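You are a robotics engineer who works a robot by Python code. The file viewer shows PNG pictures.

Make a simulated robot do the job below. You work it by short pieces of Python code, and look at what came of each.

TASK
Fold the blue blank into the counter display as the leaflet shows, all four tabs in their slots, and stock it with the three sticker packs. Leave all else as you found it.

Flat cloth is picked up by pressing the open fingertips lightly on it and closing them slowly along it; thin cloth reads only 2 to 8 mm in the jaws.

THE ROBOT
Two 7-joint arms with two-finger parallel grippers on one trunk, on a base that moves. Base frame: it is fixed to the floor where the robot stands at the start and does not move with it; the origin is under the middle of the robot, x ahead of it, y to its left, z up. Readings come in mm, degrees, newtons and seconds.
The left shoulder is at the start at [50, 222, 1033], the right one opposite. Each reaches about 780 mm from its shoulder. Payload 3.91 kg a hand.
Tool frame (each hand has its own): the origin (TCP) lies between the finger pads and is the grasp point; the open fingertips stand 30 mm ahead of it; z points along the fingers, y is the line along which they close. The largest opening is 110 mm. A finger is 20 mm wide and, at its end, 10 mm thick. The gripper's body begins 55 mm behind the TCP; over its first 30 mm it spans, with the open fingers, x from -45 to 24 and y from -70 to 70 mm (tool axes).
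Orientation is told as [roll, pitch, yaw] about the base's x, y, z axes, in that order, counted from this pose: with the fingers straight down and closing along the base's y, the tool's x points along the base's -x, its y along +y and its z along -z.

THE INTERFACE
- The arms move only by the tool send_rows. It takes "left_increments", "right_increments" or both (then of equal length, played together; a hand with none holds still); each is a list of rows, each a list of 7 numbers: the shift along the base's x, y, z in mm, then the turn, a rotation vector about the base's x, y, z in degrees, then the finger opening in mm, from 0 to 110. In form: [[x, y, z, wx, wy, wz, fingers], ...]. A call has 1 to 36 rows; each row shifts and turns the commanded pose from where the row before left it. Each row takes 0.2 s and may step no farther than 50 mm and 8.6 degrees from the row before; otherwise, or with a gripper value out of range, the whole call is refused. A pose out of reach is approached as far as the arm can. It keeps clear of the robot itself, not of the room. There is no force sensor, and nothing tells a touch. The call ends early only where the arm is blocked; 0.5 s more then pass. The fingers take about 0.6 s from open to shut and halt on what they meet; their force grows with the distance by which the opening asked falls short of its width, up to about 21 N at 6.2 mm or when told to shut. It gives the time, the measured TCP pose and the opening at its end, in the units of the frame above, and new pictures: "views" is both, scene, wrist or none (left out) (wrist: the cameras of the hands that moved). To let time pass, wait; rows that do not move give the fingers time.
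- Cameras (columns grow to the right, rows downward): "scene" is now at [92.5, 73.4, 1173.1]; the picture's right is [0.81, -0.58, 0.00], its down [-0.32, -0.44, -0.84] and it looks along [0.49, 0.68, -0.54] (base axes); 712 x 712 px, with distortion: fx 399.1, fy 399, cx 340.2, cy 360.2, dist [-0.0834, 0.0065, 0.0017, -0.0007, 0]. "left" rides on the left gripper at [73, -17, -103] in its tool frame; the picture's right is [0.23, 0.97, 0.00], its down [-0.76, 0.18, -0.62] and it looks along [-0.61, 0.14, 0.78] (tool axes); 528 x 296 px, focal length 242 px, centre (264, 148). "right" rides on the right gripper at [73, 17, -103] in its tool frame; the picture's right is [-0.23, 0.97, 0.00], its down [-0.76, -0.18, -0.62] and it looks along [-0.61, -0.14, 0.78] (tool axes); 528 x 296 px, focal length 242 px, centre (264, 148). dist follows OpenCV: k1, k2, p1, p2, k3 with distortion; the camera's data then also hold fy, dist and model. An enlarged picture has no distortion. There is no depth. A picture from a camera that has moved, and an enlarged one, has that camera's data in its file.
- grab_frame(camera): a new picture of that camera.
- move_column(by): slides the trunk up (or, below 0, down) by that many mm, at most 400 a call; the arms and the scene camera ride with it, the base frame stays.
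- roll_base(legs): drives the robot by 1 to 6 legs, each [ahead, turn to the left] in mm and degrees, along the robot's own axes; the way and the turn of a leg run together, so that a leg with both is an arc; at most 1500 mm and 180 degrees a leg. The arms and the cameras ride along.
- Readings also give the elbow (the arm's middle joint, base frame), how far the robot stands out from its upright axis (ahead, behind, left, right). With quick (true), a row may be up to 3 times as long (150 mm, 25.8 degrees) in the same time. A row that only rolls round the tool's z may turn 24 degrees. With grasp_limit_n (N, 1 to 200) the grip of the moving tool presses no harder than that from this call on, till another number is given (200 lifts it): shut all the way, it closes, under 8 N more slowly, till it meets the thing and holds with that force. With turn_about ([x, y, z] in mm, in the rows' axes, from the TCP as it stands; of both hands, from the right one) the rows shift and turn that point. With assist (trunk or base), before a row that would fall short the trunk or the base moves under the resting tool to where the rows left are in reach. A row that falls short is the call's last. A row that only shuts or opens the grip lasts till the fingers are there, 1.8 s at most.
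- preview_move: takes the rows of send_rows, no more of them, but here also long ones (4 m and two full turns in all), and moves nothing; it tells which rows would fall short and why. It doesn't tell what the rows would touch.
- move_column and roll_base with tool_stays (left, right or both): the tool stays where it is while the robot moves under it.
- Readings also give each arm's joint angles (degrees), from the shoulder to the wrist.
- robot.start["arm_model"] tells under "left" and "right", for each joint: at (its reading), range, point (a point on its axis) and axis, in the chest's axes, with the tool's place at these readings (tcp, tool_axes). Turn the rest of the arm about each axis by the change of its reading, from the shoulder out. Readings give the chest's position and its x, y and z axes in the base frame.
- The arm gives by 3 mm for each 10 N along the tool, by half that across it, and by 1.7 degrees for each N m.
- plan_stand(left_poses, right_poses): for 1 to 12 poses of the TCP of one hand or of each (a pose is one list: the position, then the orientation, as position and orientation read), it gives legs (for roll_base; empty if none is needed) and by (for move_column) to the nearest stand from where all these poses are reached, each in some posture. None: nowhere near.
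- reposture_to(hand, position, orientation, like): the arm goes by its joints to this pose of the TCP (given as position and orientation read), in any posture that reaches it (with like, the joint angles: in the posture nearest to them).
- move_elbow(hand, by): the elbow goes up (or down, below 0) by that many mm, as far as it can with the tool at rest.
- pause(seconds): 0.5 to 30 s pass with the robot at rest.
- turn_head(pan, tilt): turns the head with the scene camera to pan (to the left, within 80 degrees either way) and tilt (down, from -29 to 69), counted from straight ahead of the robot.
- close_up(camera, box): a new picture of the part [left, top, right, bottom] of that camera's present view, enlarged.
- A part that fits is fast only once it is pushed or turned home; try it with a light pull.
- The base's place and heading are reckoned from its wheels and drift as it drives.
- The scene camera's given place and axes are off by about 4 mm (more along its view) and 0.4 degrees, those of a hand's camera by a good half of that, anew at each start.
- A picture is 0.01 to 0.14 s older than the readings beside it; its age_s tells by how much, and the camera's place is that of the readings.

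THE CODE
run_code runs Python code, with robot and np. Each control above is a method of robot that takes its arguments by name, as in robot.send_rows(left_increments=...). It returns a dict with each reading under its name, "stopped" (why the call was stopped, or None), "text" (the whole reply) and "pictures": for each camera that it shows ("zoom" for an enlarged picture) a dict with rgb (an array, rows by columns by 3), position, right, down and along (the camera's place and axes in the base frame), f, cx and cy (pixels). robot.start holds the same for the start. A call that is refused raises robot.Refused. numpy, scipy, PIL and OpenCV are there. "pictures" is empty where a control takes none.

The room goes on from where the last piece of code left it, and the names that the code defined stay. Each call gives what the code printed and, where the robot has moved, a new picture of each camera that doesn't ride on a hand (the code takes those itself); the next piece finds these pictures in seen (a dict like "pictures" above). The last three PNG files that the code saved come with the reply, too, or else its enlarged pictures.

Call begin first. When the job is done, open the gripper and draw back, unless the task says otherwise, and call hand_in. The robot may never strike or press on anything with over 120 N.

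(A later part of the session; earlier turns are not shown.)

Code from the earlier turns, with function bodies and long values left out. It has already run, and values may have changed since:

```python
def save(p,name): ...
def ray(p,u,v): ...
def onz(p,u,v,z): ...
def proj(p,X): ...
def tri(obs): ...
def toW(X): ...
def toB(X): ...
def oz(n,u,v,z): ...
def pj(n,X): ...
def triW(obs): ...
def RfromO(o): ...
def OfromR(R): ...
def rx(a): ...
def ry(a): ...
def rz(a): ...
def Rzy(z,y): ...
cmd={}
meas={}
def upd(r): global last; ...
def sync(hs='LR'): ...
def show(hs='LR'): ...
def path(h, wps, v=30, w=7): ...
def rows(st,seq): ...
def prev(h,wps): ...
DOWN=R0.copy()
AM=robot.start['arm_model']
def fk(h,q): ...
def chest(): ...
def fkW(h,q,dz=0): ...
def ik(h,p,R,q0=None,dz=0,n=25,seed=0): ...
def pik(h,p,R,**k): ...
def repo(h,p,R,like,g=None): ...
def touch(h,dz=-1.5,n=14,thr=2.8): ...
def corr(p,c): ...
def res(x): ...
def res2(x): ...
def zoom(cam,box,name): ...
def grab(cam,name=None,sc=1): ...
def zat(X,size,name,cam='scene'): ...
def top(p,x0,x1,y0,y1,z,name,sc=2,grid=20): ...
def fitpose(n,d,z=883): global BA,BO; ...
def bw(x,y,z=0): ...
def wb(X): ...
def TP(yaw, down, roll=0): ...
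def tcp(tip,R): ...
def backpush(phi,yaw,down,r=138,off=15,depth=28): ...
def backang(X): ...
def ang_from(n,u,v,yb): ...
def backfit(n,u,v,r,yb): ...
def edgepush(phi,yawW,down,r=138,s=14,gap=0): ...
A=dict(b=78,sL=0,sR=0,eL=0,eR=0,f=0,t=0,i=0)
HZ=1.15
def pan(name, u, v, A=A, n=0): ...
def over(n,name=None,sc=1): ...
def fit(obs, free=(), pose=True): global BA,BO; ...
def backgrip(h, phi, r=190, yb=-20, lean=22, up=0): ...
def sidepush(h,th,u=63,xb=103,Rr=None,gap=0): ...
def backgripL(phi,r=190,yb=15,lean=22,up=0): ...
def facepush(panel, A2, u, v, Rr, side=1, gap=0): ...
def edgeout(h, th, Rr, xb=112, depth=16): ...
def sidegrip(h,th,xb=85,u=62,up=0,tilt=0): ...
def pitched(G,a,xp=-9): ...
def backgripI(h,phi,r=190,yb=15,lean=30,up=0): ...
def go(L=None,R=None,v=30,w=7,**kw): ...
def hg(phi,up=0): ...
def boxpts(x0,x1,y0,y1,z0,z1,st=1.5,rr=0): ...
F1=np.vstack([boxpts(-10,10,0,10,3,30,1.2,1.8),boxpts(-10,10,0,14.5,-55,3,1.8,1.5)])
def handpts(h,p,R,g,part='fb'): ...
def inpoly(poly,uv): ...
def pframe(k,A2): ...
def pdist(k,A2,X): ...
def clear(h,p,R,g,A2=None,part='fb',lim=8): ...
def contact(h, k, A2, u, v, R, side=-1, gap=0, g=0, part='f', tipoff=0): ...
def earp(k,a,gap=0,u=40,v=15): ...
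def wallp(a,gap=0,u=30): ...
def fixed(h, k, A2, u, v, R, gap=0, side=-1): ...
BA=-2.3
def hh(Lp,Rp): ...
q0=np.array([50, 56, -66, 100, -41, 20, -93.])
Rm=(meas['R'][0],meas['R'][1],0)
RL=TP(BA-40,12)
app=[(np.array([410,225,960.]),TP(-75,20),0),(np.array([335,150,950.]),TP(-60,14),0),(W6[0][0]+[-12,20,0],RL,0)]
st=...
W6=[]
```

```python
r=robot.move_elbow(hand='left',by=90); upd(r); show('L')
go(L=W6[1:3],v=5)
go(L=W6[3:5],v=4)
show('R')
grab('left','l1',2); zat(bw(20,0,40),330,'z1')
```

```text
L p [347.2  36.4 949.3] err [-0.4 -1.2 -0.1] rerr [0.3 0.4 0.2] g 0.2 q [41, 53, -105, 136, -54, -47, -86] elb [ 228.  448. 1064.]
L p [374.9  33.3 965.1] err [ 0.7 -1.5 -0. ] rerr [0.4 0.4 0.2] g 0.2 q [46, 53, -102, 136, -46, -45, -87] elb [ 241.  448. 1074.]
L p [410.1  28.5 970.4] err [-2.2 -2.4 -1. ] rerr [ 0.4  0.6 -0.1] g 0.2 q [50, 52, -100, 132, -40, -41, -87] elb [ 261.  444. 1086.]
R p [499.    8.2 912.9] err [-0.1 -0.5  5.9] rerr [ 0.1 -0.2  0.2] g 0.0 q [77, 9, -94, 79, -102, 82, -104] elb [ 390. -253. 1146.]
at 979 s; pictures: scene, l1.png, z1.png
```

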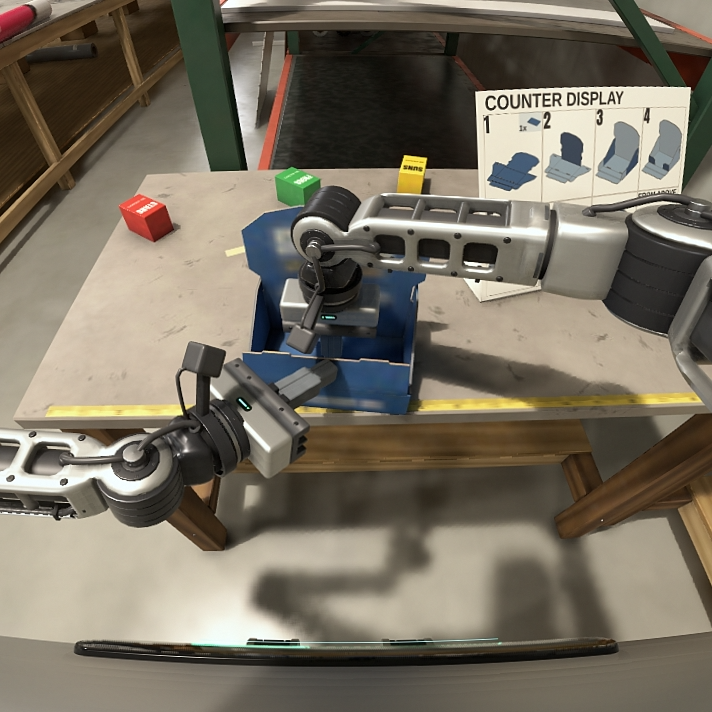

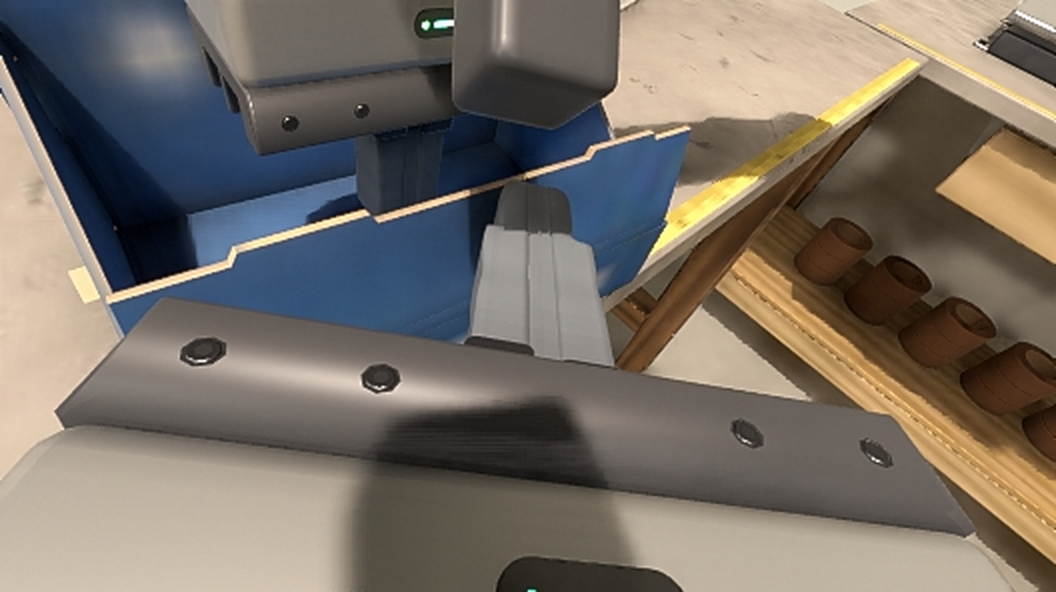

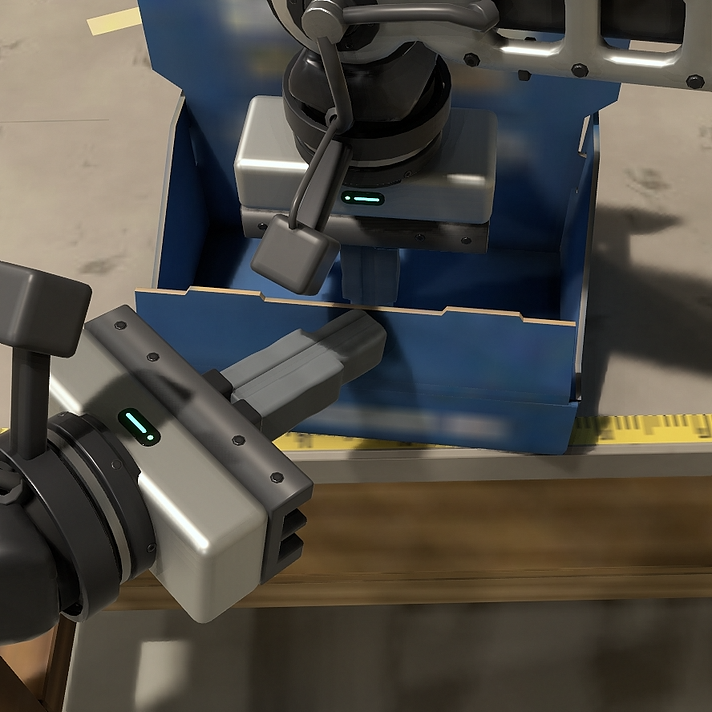

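```python
A.update(f=89,t=8,i=6,sL=89,sR=86.5)
fit([('z1','i',39,95,136,290,0),('z1','i',39,-95,575,324,0),('z1','f',43,-102,577,402,-1.15),('l1','i',39,95,54,150,0),('l1','i',39,-95,344,64.5,0)],free=('f','t'),pose=False)
go(L=W6[5:8],v=3)
show('R')
grab('left','l1',2); zat(bw(20,0,40),330,'z1')
```

```text
BO [430.   16.2 880.5] BA -5.88 {'b': 88.4, 'sL': 89, 'sR': 86.5, 'eL': 86.3, 'eR': 89.0, 'f': 94.1, 't': 2.7, 'i': 6} res [ 1.2 -0.7 -0.  -1.3  0.1 -0.6  0.8  2.7 -1.3  1.4]
L p [430.8  27.6 964.4] err [-1.8 -1.2  1.3] rerr [ 0.3  0.6 -0.3] g 0.2 q [53, 50, -100, 128, -40, -38, -84] elb [ 265.  438. 1086.]
R p [501.1   8.7 912.6] err [ 2.  -0.1  5.6] rerr [ 0.1 -0.4  0.2] g 0.0 q [77, 9, -94, 79, -102, 82, -104] elb [ 390. -253. 1146.]
at 981 s; pictures: scene, l1.png, z1.png
```

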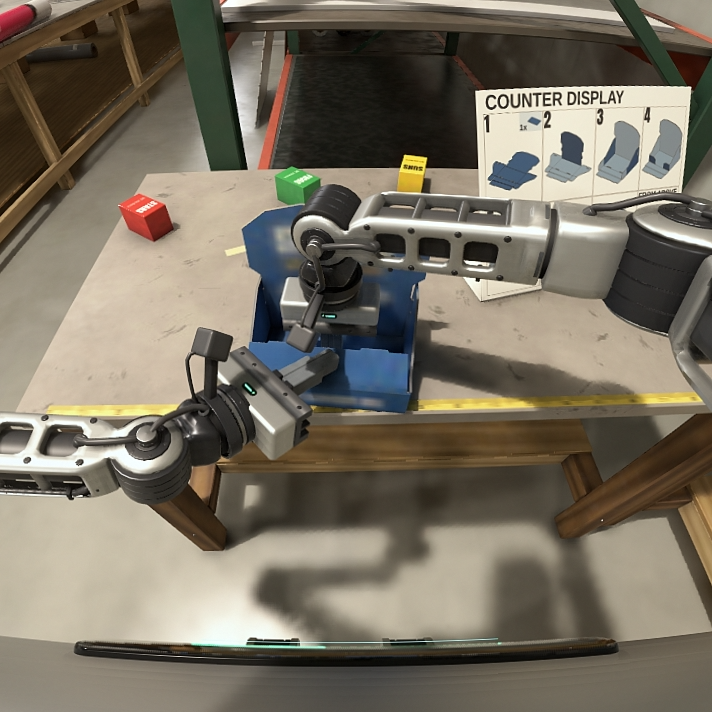

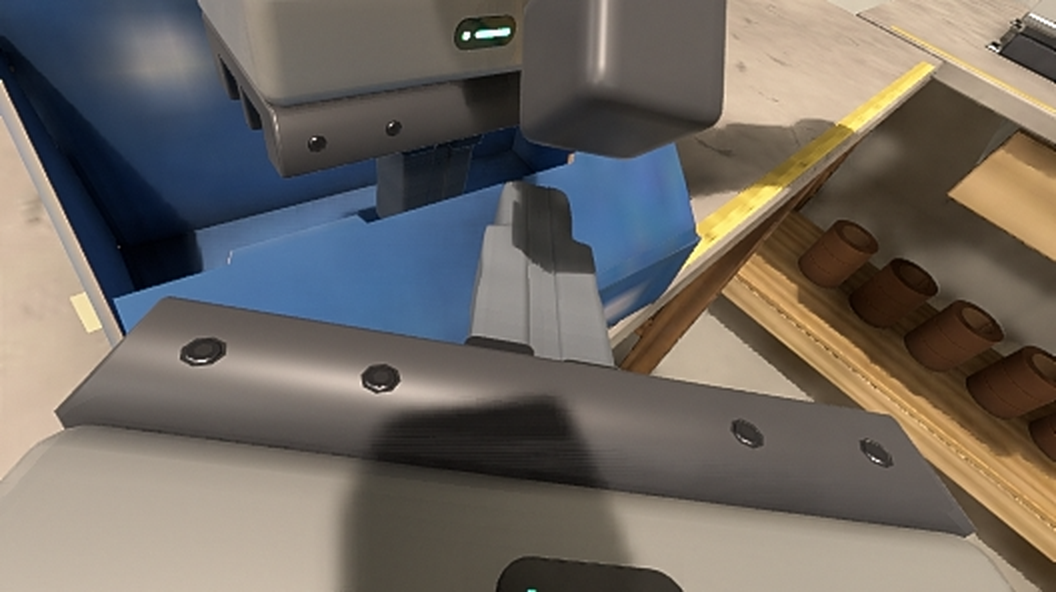

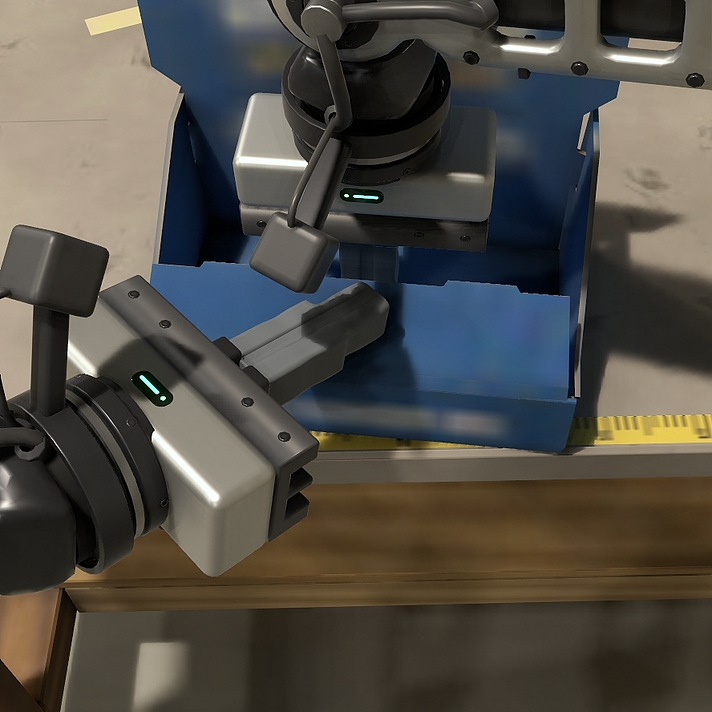

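```python
go(L=W6[8:10],v=3)
show('R')
grab('left','l1',2); grab('right','r1',2); zat(bw(20,0,40),330,'z1')
```

```text
L p [448.3  25.9 947.7] err [ 2.  -1.5  2.1] rerr [ 0.2 -0.1 -0. ] g 0.2 q [51, 48, -98, 122, -43, -36, -81] elb [ 267.  428. 1075.]
R p [501.2   8.7 912.6] err [ 2.1 -0.1  5.6] rerr [ 0.1 -0.4  0.2] g 0.0 q [77, 9, -94, 79, -102, 82, -104] elb [ 390. -253. 1146.]
at 984 s; pictures: scene, l1.png, r1.png, z1.png
```

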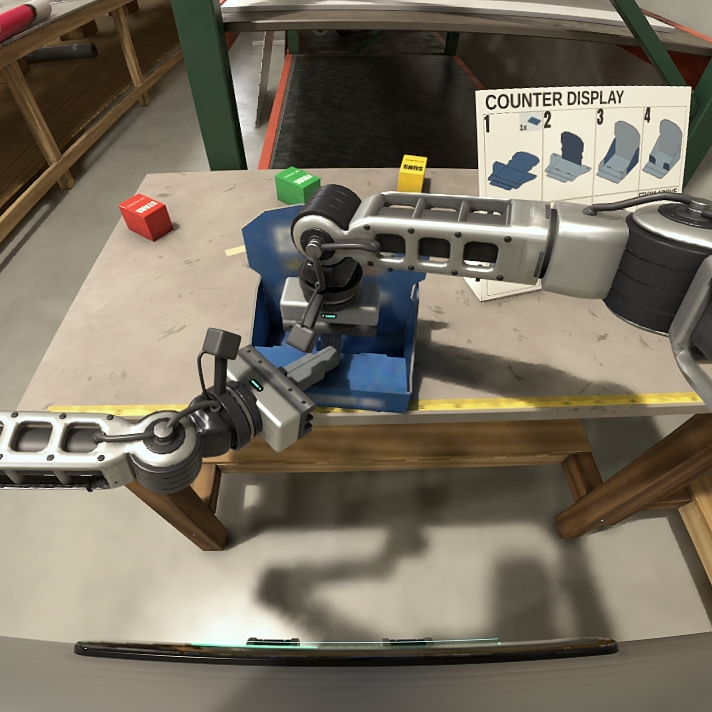

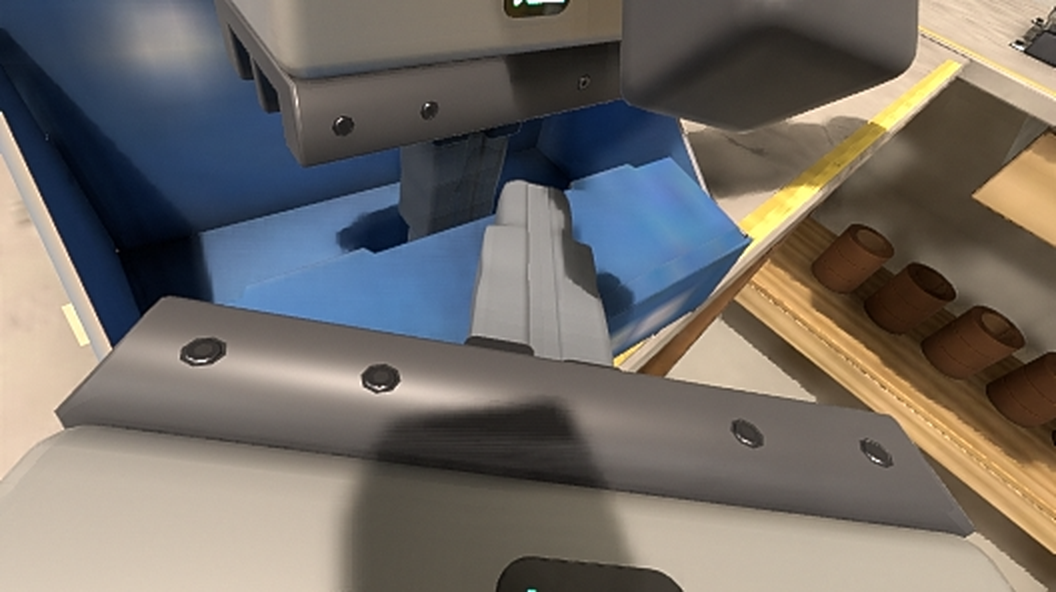

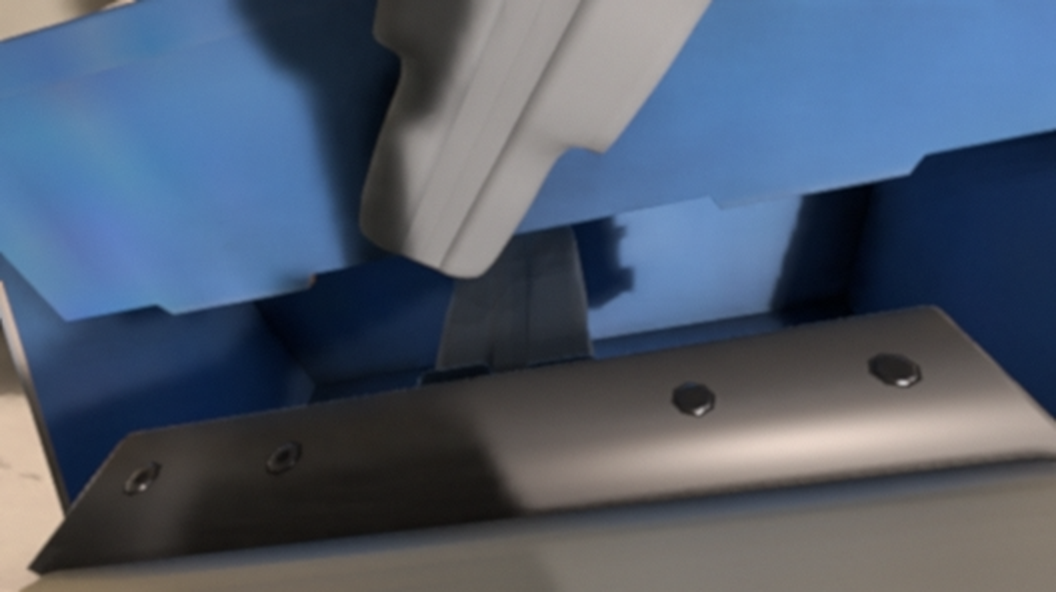

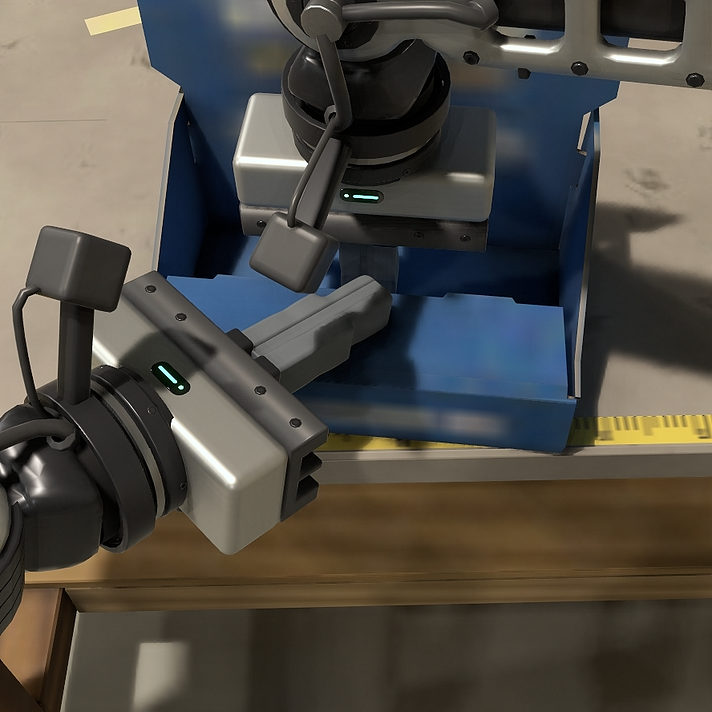

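```python
A.update(f=91,t=50,i=35)
fit([('z1','i',39,95,167,276,-1.15),('z1','i',39,-95,563,307,-1.15),('z1','f',43,-102,576,399,-1.15),('z1','f',0,-102,568,450,-1.15),('l1','i',39,-95,335.5,78.5,-1.15),('l1','f',43,-102,375,120.5,-1.15),
 ('r1','i',39,-95,33.5,160.5,-1.15),('r1','i',42,-71,86.5,156.5,-1.15),('r1','i',42,-41,156,143.5,-1.15),('r1','i',42,41,361,103.5,-1.15),('r1','i',42,71,456,86.5,-1.15),('z1','b',110,113,153,71),('z1','b',110,-113,620,97)],free=('f','t','i'),pose=True)
over('z1'); over('r1',sc=2)
print(F1[F1[:,2]>28].min(0),F1[F1[:,2]>28].max(0)); print(F1[(F1[:,2]>5)&(F1[:,2]<20)].min(0),F1[(F1[:,2]>5)&(F1[:,2]<20)].max(0))
```

```text
BO [430.9  15.4 880.5] BA -5.76 {'b': 88.4, 'sL': 89, 'sR': 86.5, 'eL': 86.3, 'eR': 89.0, 'f': 94.5, 't': 23.1, 'i': 53.8} res [ 0.1  0.3  1.  -0.8  0.7 -0.2 -1.4  1.3  3.3  0.6 -0.6  1.   1.1  0.3
  0.9  0.4 -1.3  0.5  0.3  0.1 -1.4 -0.2 -0.5 -1.4 -2.1 -0.4]
[-9.9  0.1 28.6] [ 9.9  9.9 30. ]
[-10.    0.    5.5] [10. 10. 19.]
at 984 s; pictures: z1o.png, r1o.png
```

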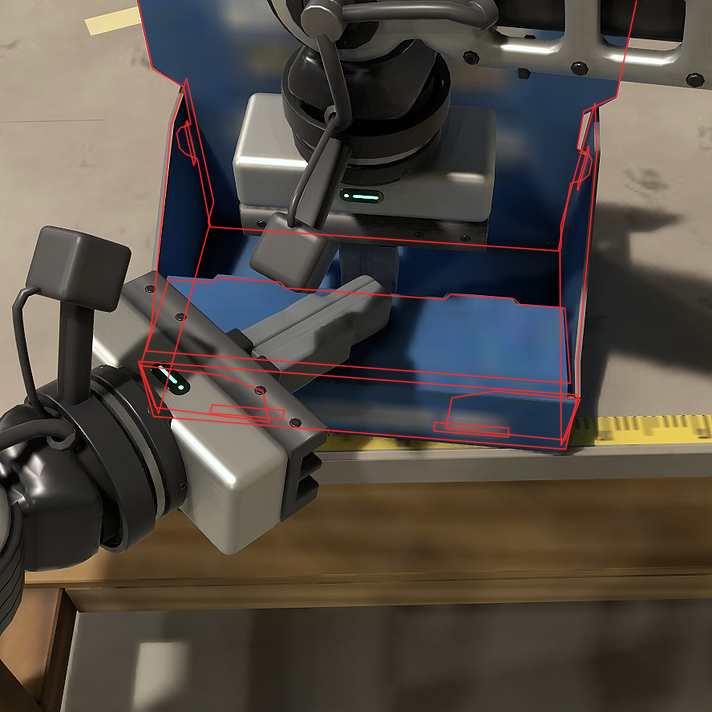

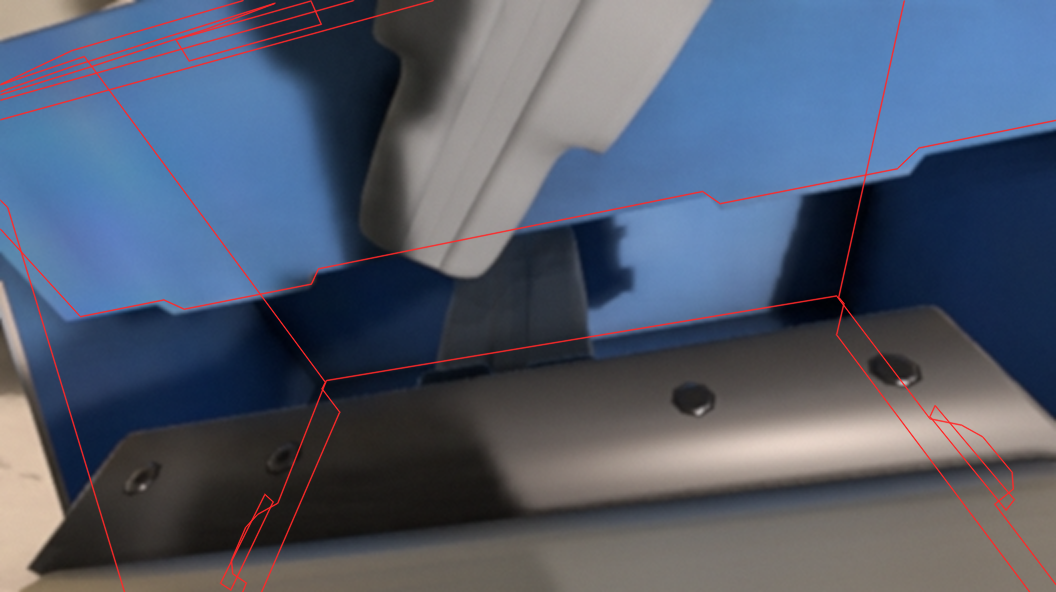

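```python
RD=rz(BA)@DOWN
Lm=(meas['L'][0],meas['L'][1],0)
def Rtip(x,z,g=100,tau=0,y=0):
    R_=rz(BA)@ry(tau)@DOWN
    return (tcp(bw(x,y,z),R_),R_,g)
print(Rtip(30,10,tau=10)[1][:,2])
for w_ in (Rtip(72,72,0),Rtip(72,72,100),Rtip(55,72),Rtip(38,70),Rtip(38,52),Rtip(36,48)):
    print(hh(Lm,w_),clear('R',*w_,lim=10))
prev('R',[Rtip(72,72,0),Rtip(72,72,100),Rtip(38,70),Rtip(38,52)])
```

```text
[-0.2  0.  -1. ]
16.9 {}
29.5 {}
24.9 {}
22.7 {}
20.1 {'i': -1.1}
20.3 {'i': -1.1}
R every row is in reach
at 984 s; pictures: scene
```

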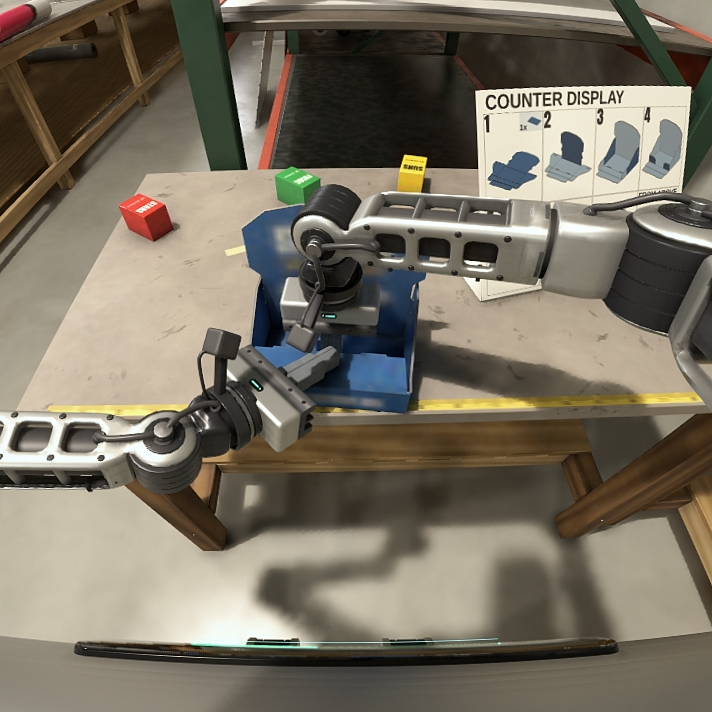

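```python
go(R=[(cmd['R'][0]+[0,0,12],None,0)],v=3)
go(R=[Rtip(71,72,0)],v=15)
go(R=[Rtip(71,72,100)]*3,v=15)
go(R=[Rtip(37,70)],v=10)
show('L')
grab('left','l1',2); grab('right','r1',2); zat(bw(20,0,40),330,'z1')
```

```text
R p [498.6   9.3 920.2] err [-0.5  0.5  1.2] rerr [-0.2  0.   0.2] g 0.0 q [78, 10, -93, 80, -101, 83, -103] elb [ 389. -254. 1151.]
R p [503.    8.7 984.5] err [1.4 0.4 2. ] rerr [-0.2  0.   0.1] g 0.0 q [84, 10, -89, 82, -96, 89, -103] elb [ 394. -258. 1181.]
R p [502.6   9.6 984.5] err [1.1 1.3 2. ] rerr [-0.2  0.   0.1] g 99.4 q [84, 10, -89, 83, -96, 89, -102] elb [ 394. -258. 1181.]
R p [468.9  12.3 982.5] err [1.2 0.6 2. ] rerr [-0.2  0.   0.1] g 99.4 q [84, 12, -90, 91, -96, 89, -96] elb [ 394. -264. 1178.]
L p [448.6  25.9 947.2] err [ 2.3 -1.5  1.6] rerr [ 0.2 -0.   0.1] g 0.2 q [51, 48, -98, 122, -43, -36, -81] elb [ 269.  431. 1074.]
at 989 s; pictures: scene, l1.png, r1.png, z1.png
```

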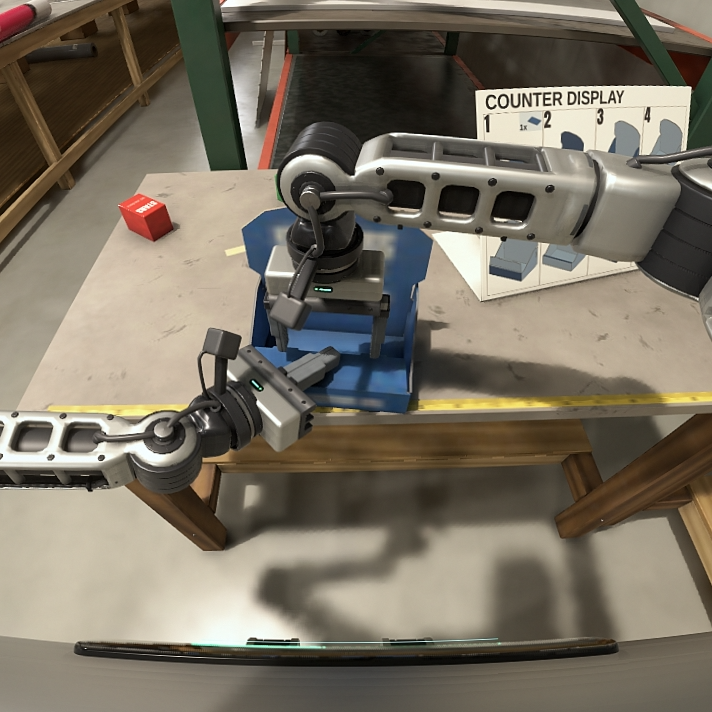

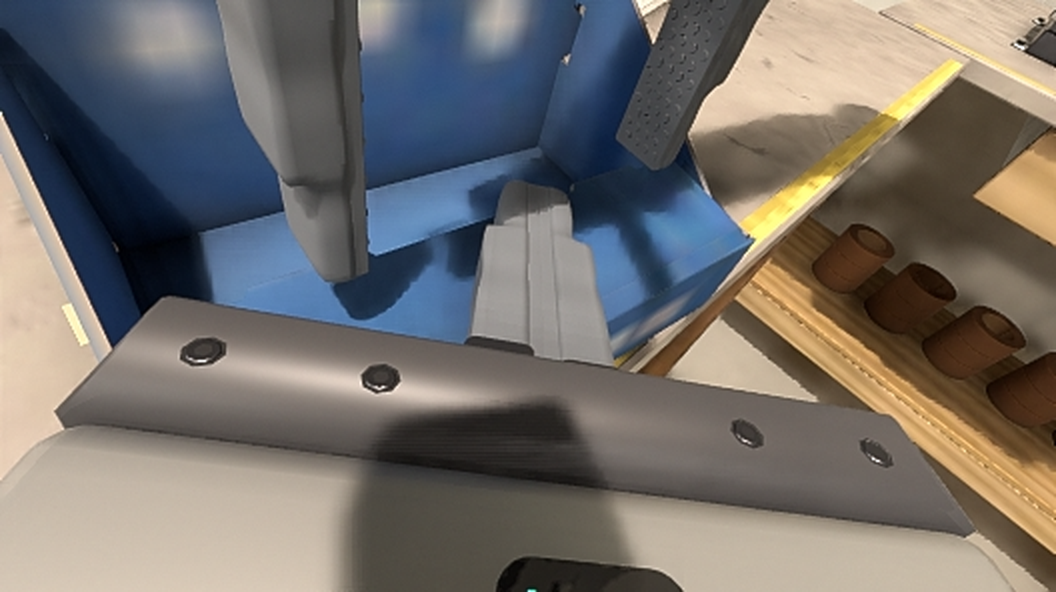

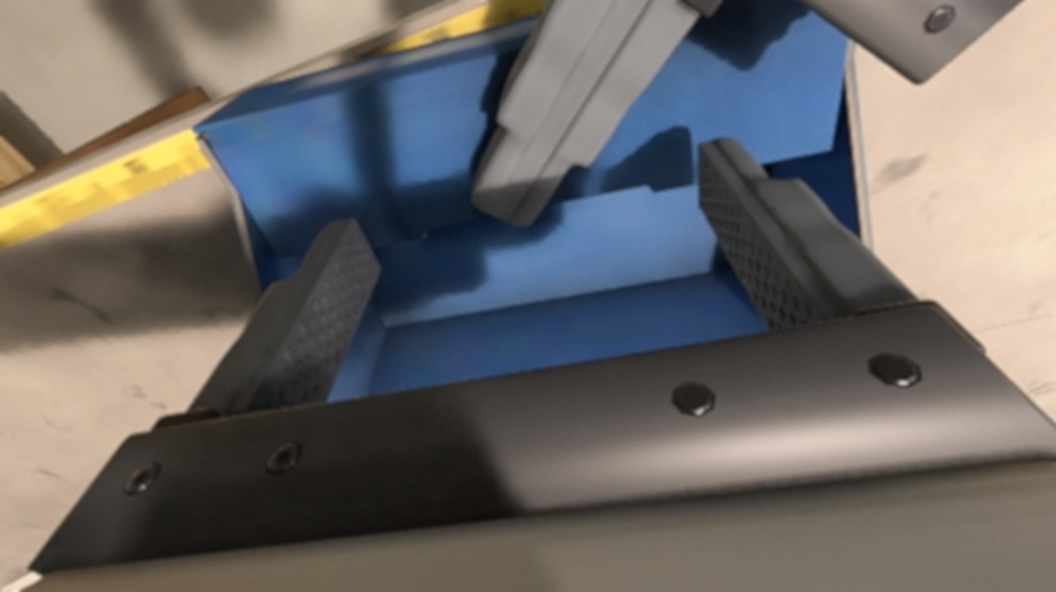

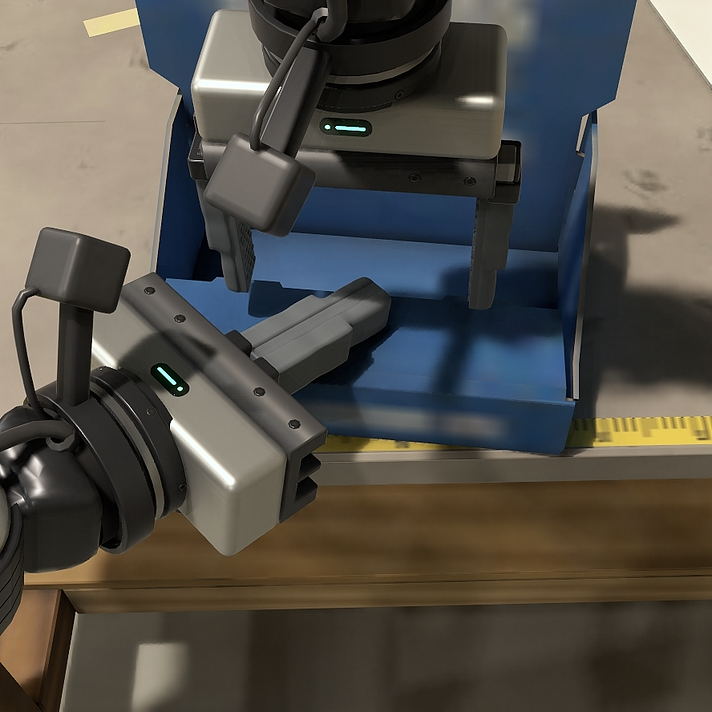

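```python
go(R=[Rtip(35.5,58),Rtip(35,46.5)],v=3)
zL=RL[:,2]
pL=cmd['L'][0].copy()
go(L=[(pL+[0,0,3],RL,0),(pL+[0,0,4]-30*zL,RL,0),(pL+[0,0,2]-75*zL,RL,0)],v=10)
show('R')
grab('left','l1',2); grab('right','r1',2); zat(bw(20,0,40),330,'z1')
```

```text
R p [466.8  12.8 959.4] err [1.  1.  2.4] rerr [-0.1 -0.1  0.1] g 99.4 q [81, 12, -92, 91, -99, 87, -96] elb [ 391. -265. 1169.]
L p [395.4  79.6 963.6] err [ 0.2 -0.5  0.4] rerr [0.4 0.3 0.1] g 0.2 q [46, 63, -98, 134, -52, -34, -78] elb [ 212.  479. 1102.]
R p [466.7  12.9 959. ] err [0.9 1.  2. ] rerr [-0.1 -0.1  0.1] g 99.5 q [81, 12, -92, 91, -99, 87, -96] elb [ 391. -265. 1169.]
at 993 s; pictures: scene, l1.png, r1.png, z1.png
```

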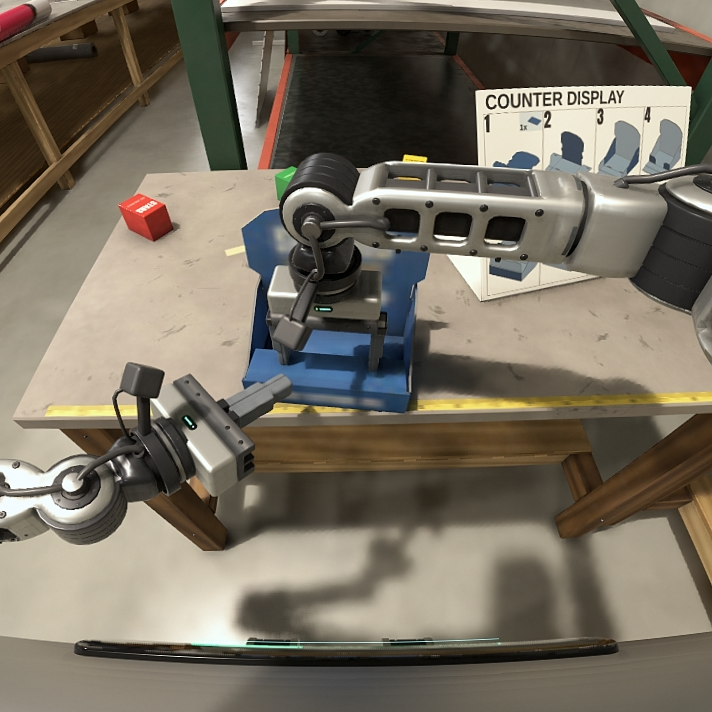

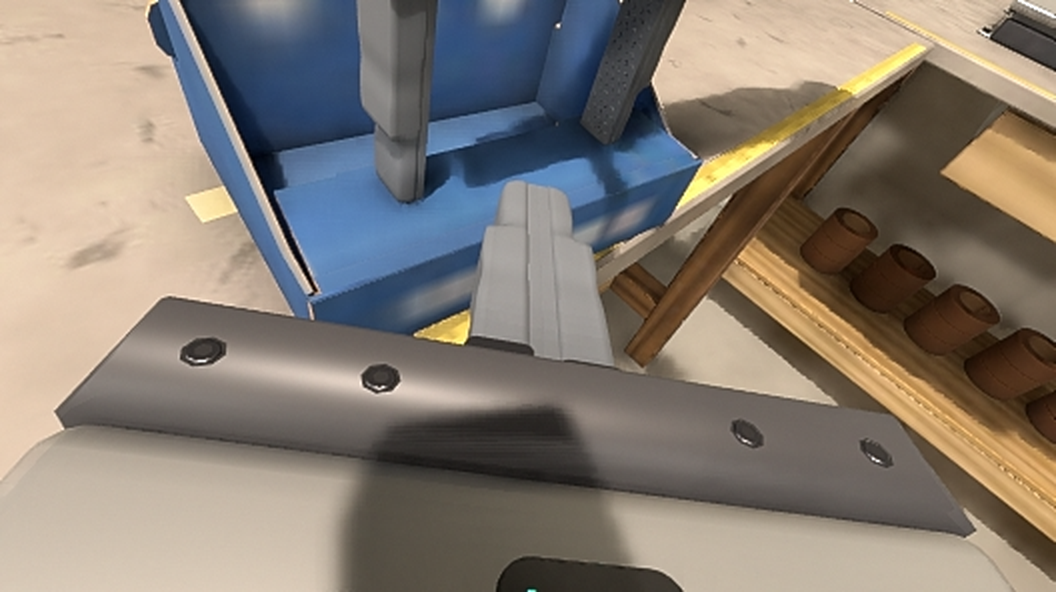

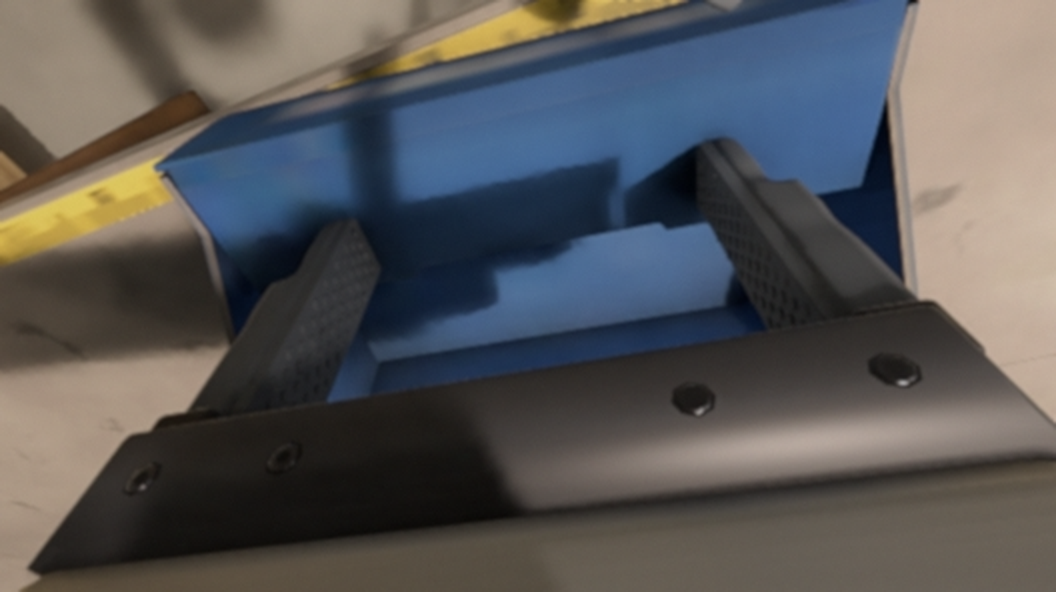

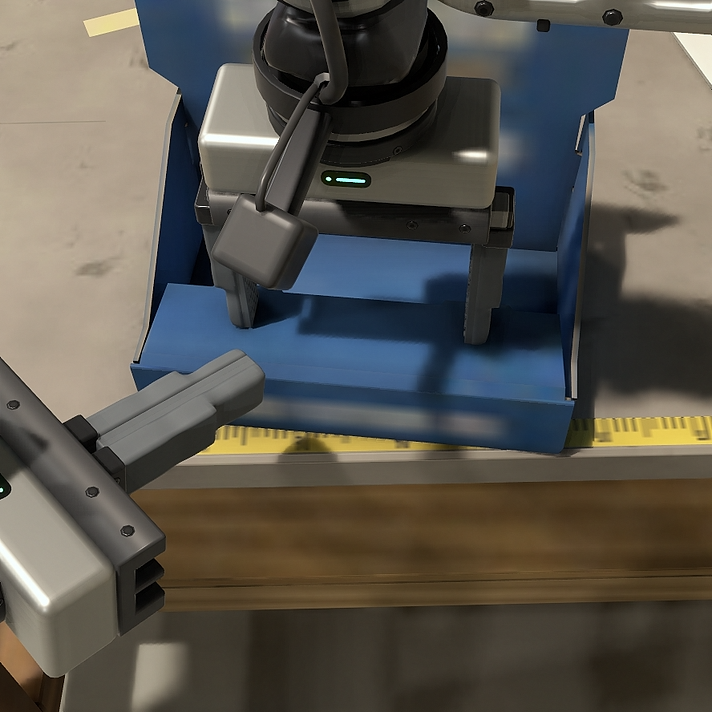

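```python
A.update(f=91,t=50,i=40)
fit([('z1','i',39,95,167,283,-1.15),('z1','i',39,-95,559,314,-1.15),('z1','f',43,-102,574,401,-1.15),('z1','f',43,102,131,368,-1.15),('z1','f',0,-102,566,453,-1.15),('z1','b',110,113,149,70),('z1','b',110,-113,616,98),
 ('l1','i',39,95,136,96.5,-1.15),('l1','f',43,102,154.5,150,-1.15),('l1','f',43,-102,350.5,80.5,-1.15)],free=('f','t','i'),pose=True)
print(wb(meas['R'][0]+30*meas['R'][1][:,2]))
RL=TP(BA-40,12)
A2=dict(A,f=90)
wl=[contact('L','f',A2,28,-6,RL,gap=g_) for g_ in (14,4,0)]
for w_ in wl: print(wb(w_[0]+30*RL[:,2]),clear('L',*w_,A2,lim=12),hh(w_,Rtip(16,10,tau=8)))
```

```text
BO [431.3  16.2 880.5] BA -5.95 {'b': 88.4, 'sL': 89, 'sR': 86.5, 'eL': 86.3, 'eR': 89.0, 'f': 94.0, 't': 35.0, 'i': 50.3} res [ 0.4 -0.   0.9 -0.8  0.3 -0.2  1.5 -1.2 -1.8  0.6  0.8 -0.5 -1.  -0.1
  1.2  0.4  0.2  2.1 -1.7  2. ]
[35.6  0.3 48.5]
[-22.2  -6.   29.1] {} 42.6
[-12.2  -6.   29.1] {'f': 4.0, 't': 6.7} 35.0
[-8.2 -6.  29.1] {'f': -0.0, 't': 4.3, 'i': 11.5} 31.9
at 993 s; pictures: none, as the robot has not moved
```

```python
A2=dict(A,f=92)
wl=[contact('L','f',A2,28,-6,RL,gap=g_) for g_ in (16,4,0)]
go(L=[(wl[0][0]+[-3,10,20],RL,0),wl[0]],v=15)
go(L=wl[1:],v=3)
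def Redge(x,z,tau=0,g=100,y=0):
    R_=rz(BA)@ry(tau)@DOWN
    return (bw(x,y,z)-30*R_[:,2]-8*R_[:,0],R_,g)
for f_,t_,i_,u_ in [(92,40,48,19),(92,50,58,22),(92,62,66,27),(92,68,72,31),(92,74,76,32),(92,80,83,33),(92,88,90,33)]:
    print(f_+t_+i_,pan('i',u_,0,dict(A,f=f_,t=t_,i=i_),-HZ).round(1),pan('i',42,0,dict(A,f=f_,t=t_,i=i_),0).round(1))
go(R=[Redge(27.5,40),Redge(28,31)],v=2.5)
show('L'); print(wb(meas['R'][0]+30*meas['R'][1][:,2]+8*meas['R'][1][:,0]))
grab('left','l1',2); grab('right','r1',2); zat(bw(20,0,40),330,'z1')
```

```text
L p [389.2  31.6 916.8] err [ 1.7 -2.   0.1] rerr [0.4 0.3 0.1] g 0.2 q [41, 50, -101, 125, -56, -41, -79] elb [ 240.  438. 1053.]
L p [403.3  30.5 916. ] err [-0.1 -1.5 -0.1] rerr [0.4 0.4 0.1] g 0.2 q [42, 49, -100, 123, -54, -39, -78] elb [ 245.  432. 1056.]
180 [25.4  0.  50.7] [48.4  0.  49.5]
200 [28.3  0.  42.2] [46.7  0.  34.3]
220 [29.5  0.  30.8] [40.2  0.  20.3]
232 [28.4  0.  22.9] [34.2  0.  13.5]
242 [24.6  0.  18.2] [28.3  0.   8.8]
255 [18.4  0.  13.6] [19.6  0.   4.6]
270 [10.   0.  11.1] [8.8 0.  2.1]
R p [466.8  12.6 947.4] err [-0.3  0.2  5.9] rerr [0.1 0.2 0.3] g 99.6 q [80, 12, -92, 90, -100, 86, -96] elb [ 392. -263. 1164.]
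L p [403.4  30.5 916. ] err [-0.  -1.5 -0.1] rerr [0.4 0.3 0. ] g 0.2 q [42, 49, -100, 123, -54, -39, -78] elb [ 245.  432. 1056.]
[27.5  0.2 36.9]
at 998 s; pictures: scene, l1.png, r1.png, z1.png
```

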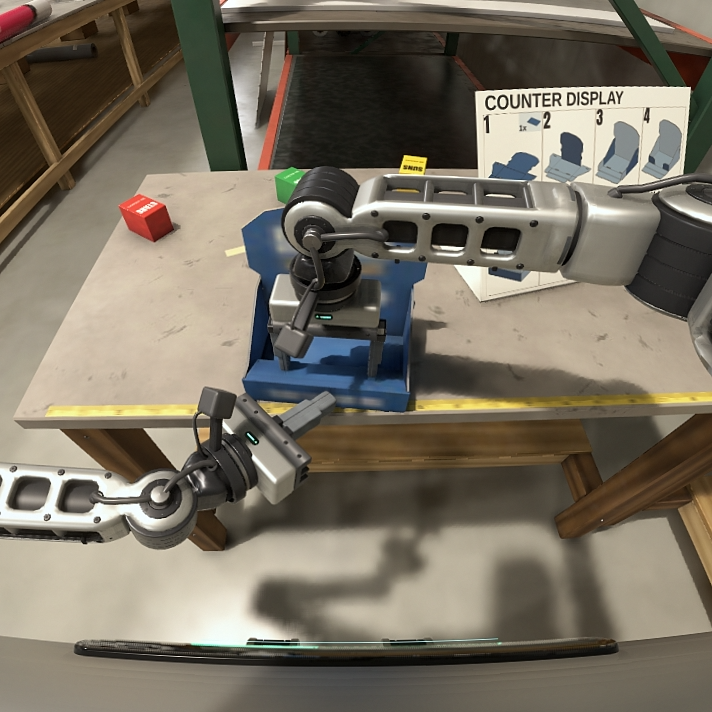

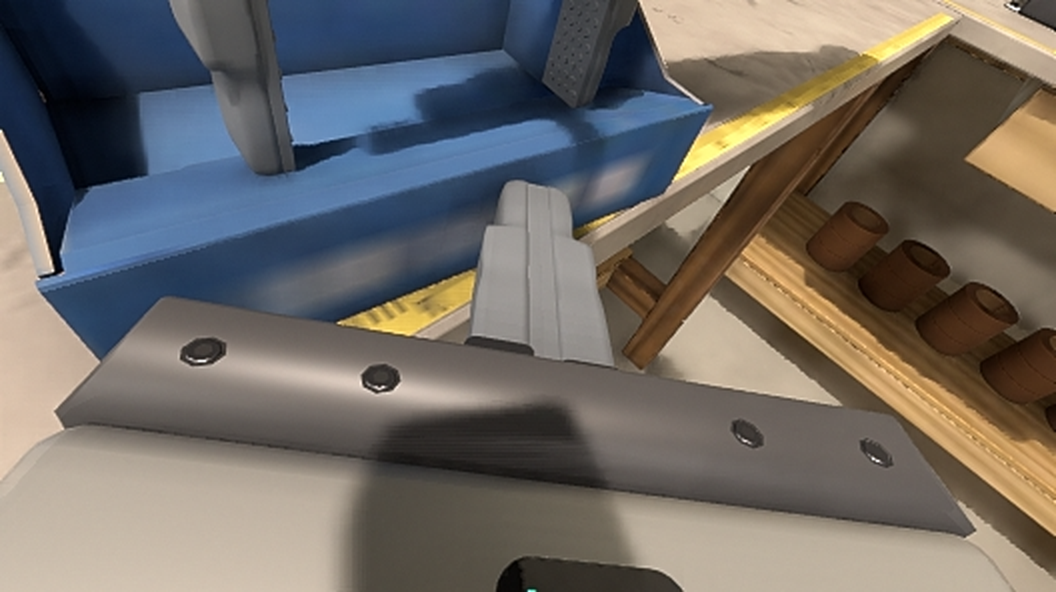

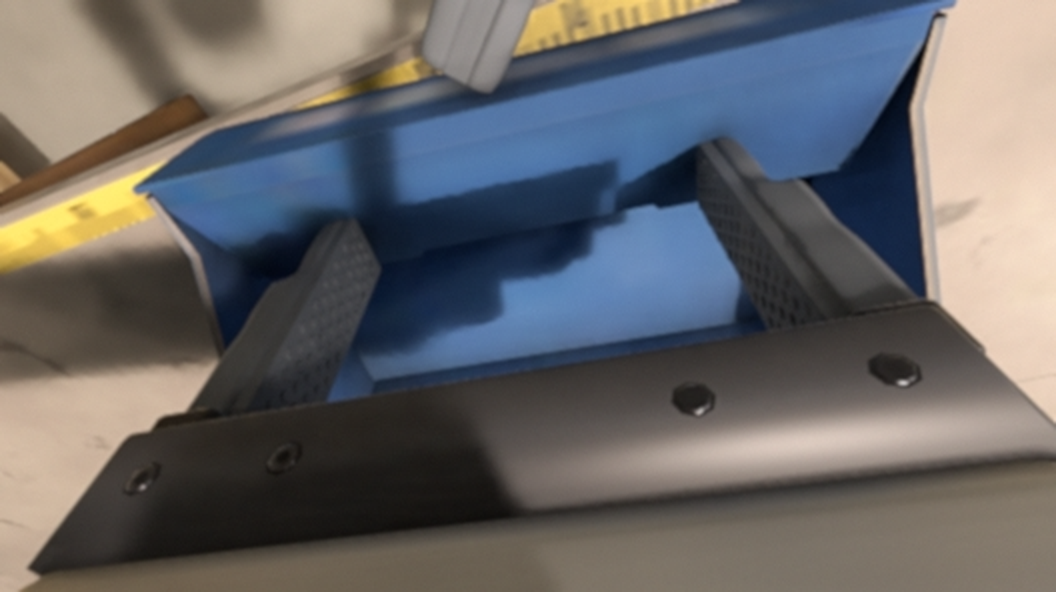

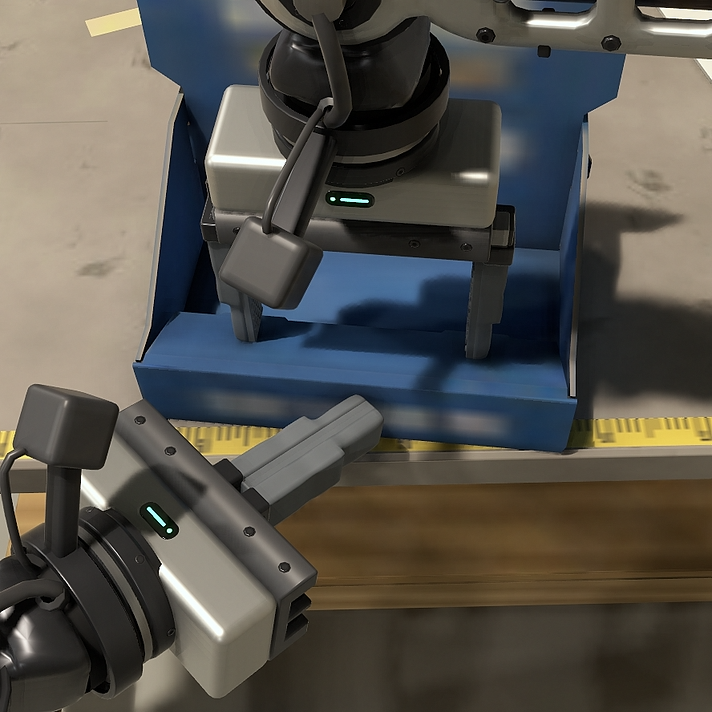

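```python
def rep():
    e=wb(meas['R'][0]+30*meas['R'][1][:,2]+8*meas['R'][1][:,0]); c=wb(cmd['R'][0]+30*cmd['R'][1][:,2]+8*cmd['R'][1][:,0])
    l=wb(meas['L'][0]+30*meas['L'][1][:,2]); lc=wb(cmd['L'][0]+30*cmd['L'][1][:,2])
    print('R edge',e.round(1),'err',(e-c).round(1),'L tip',l.round(1),'err',(l-lc).round(1))
for x_,z_,ta in [(28.5,26,1),(28,21,2),(25.5,17,3)]:
    go(R=[Redge(x_,z_,ta)],v=2,tol=16,quiet=True); rep()
grab('left','l1',2); grab('right','r1',2); zat(bw(20,0,40),330,'z1')
```

```text
R edge [29.8  0.7 33.8] err [1.3 0.7 7.8] L tip [-6.4 -7.3 29.1] err [ 0.5 -1.3 -0.3]
R edge [28.1  2.3 27.1] err [0.1 2.3 6.1] L tip [-6.3 -7.3 29.1] err [ 0.6 -1.3 -0.3]
R edge [29.1 -0.8 20.1] err [ 3.6 -0.8  3.1] L tip [-7.  -7.5 29.1] err [-0.1 -1.5 -0.3]
at 1001 s; pictures: scene, l1.png, r1.png, z1.png
```

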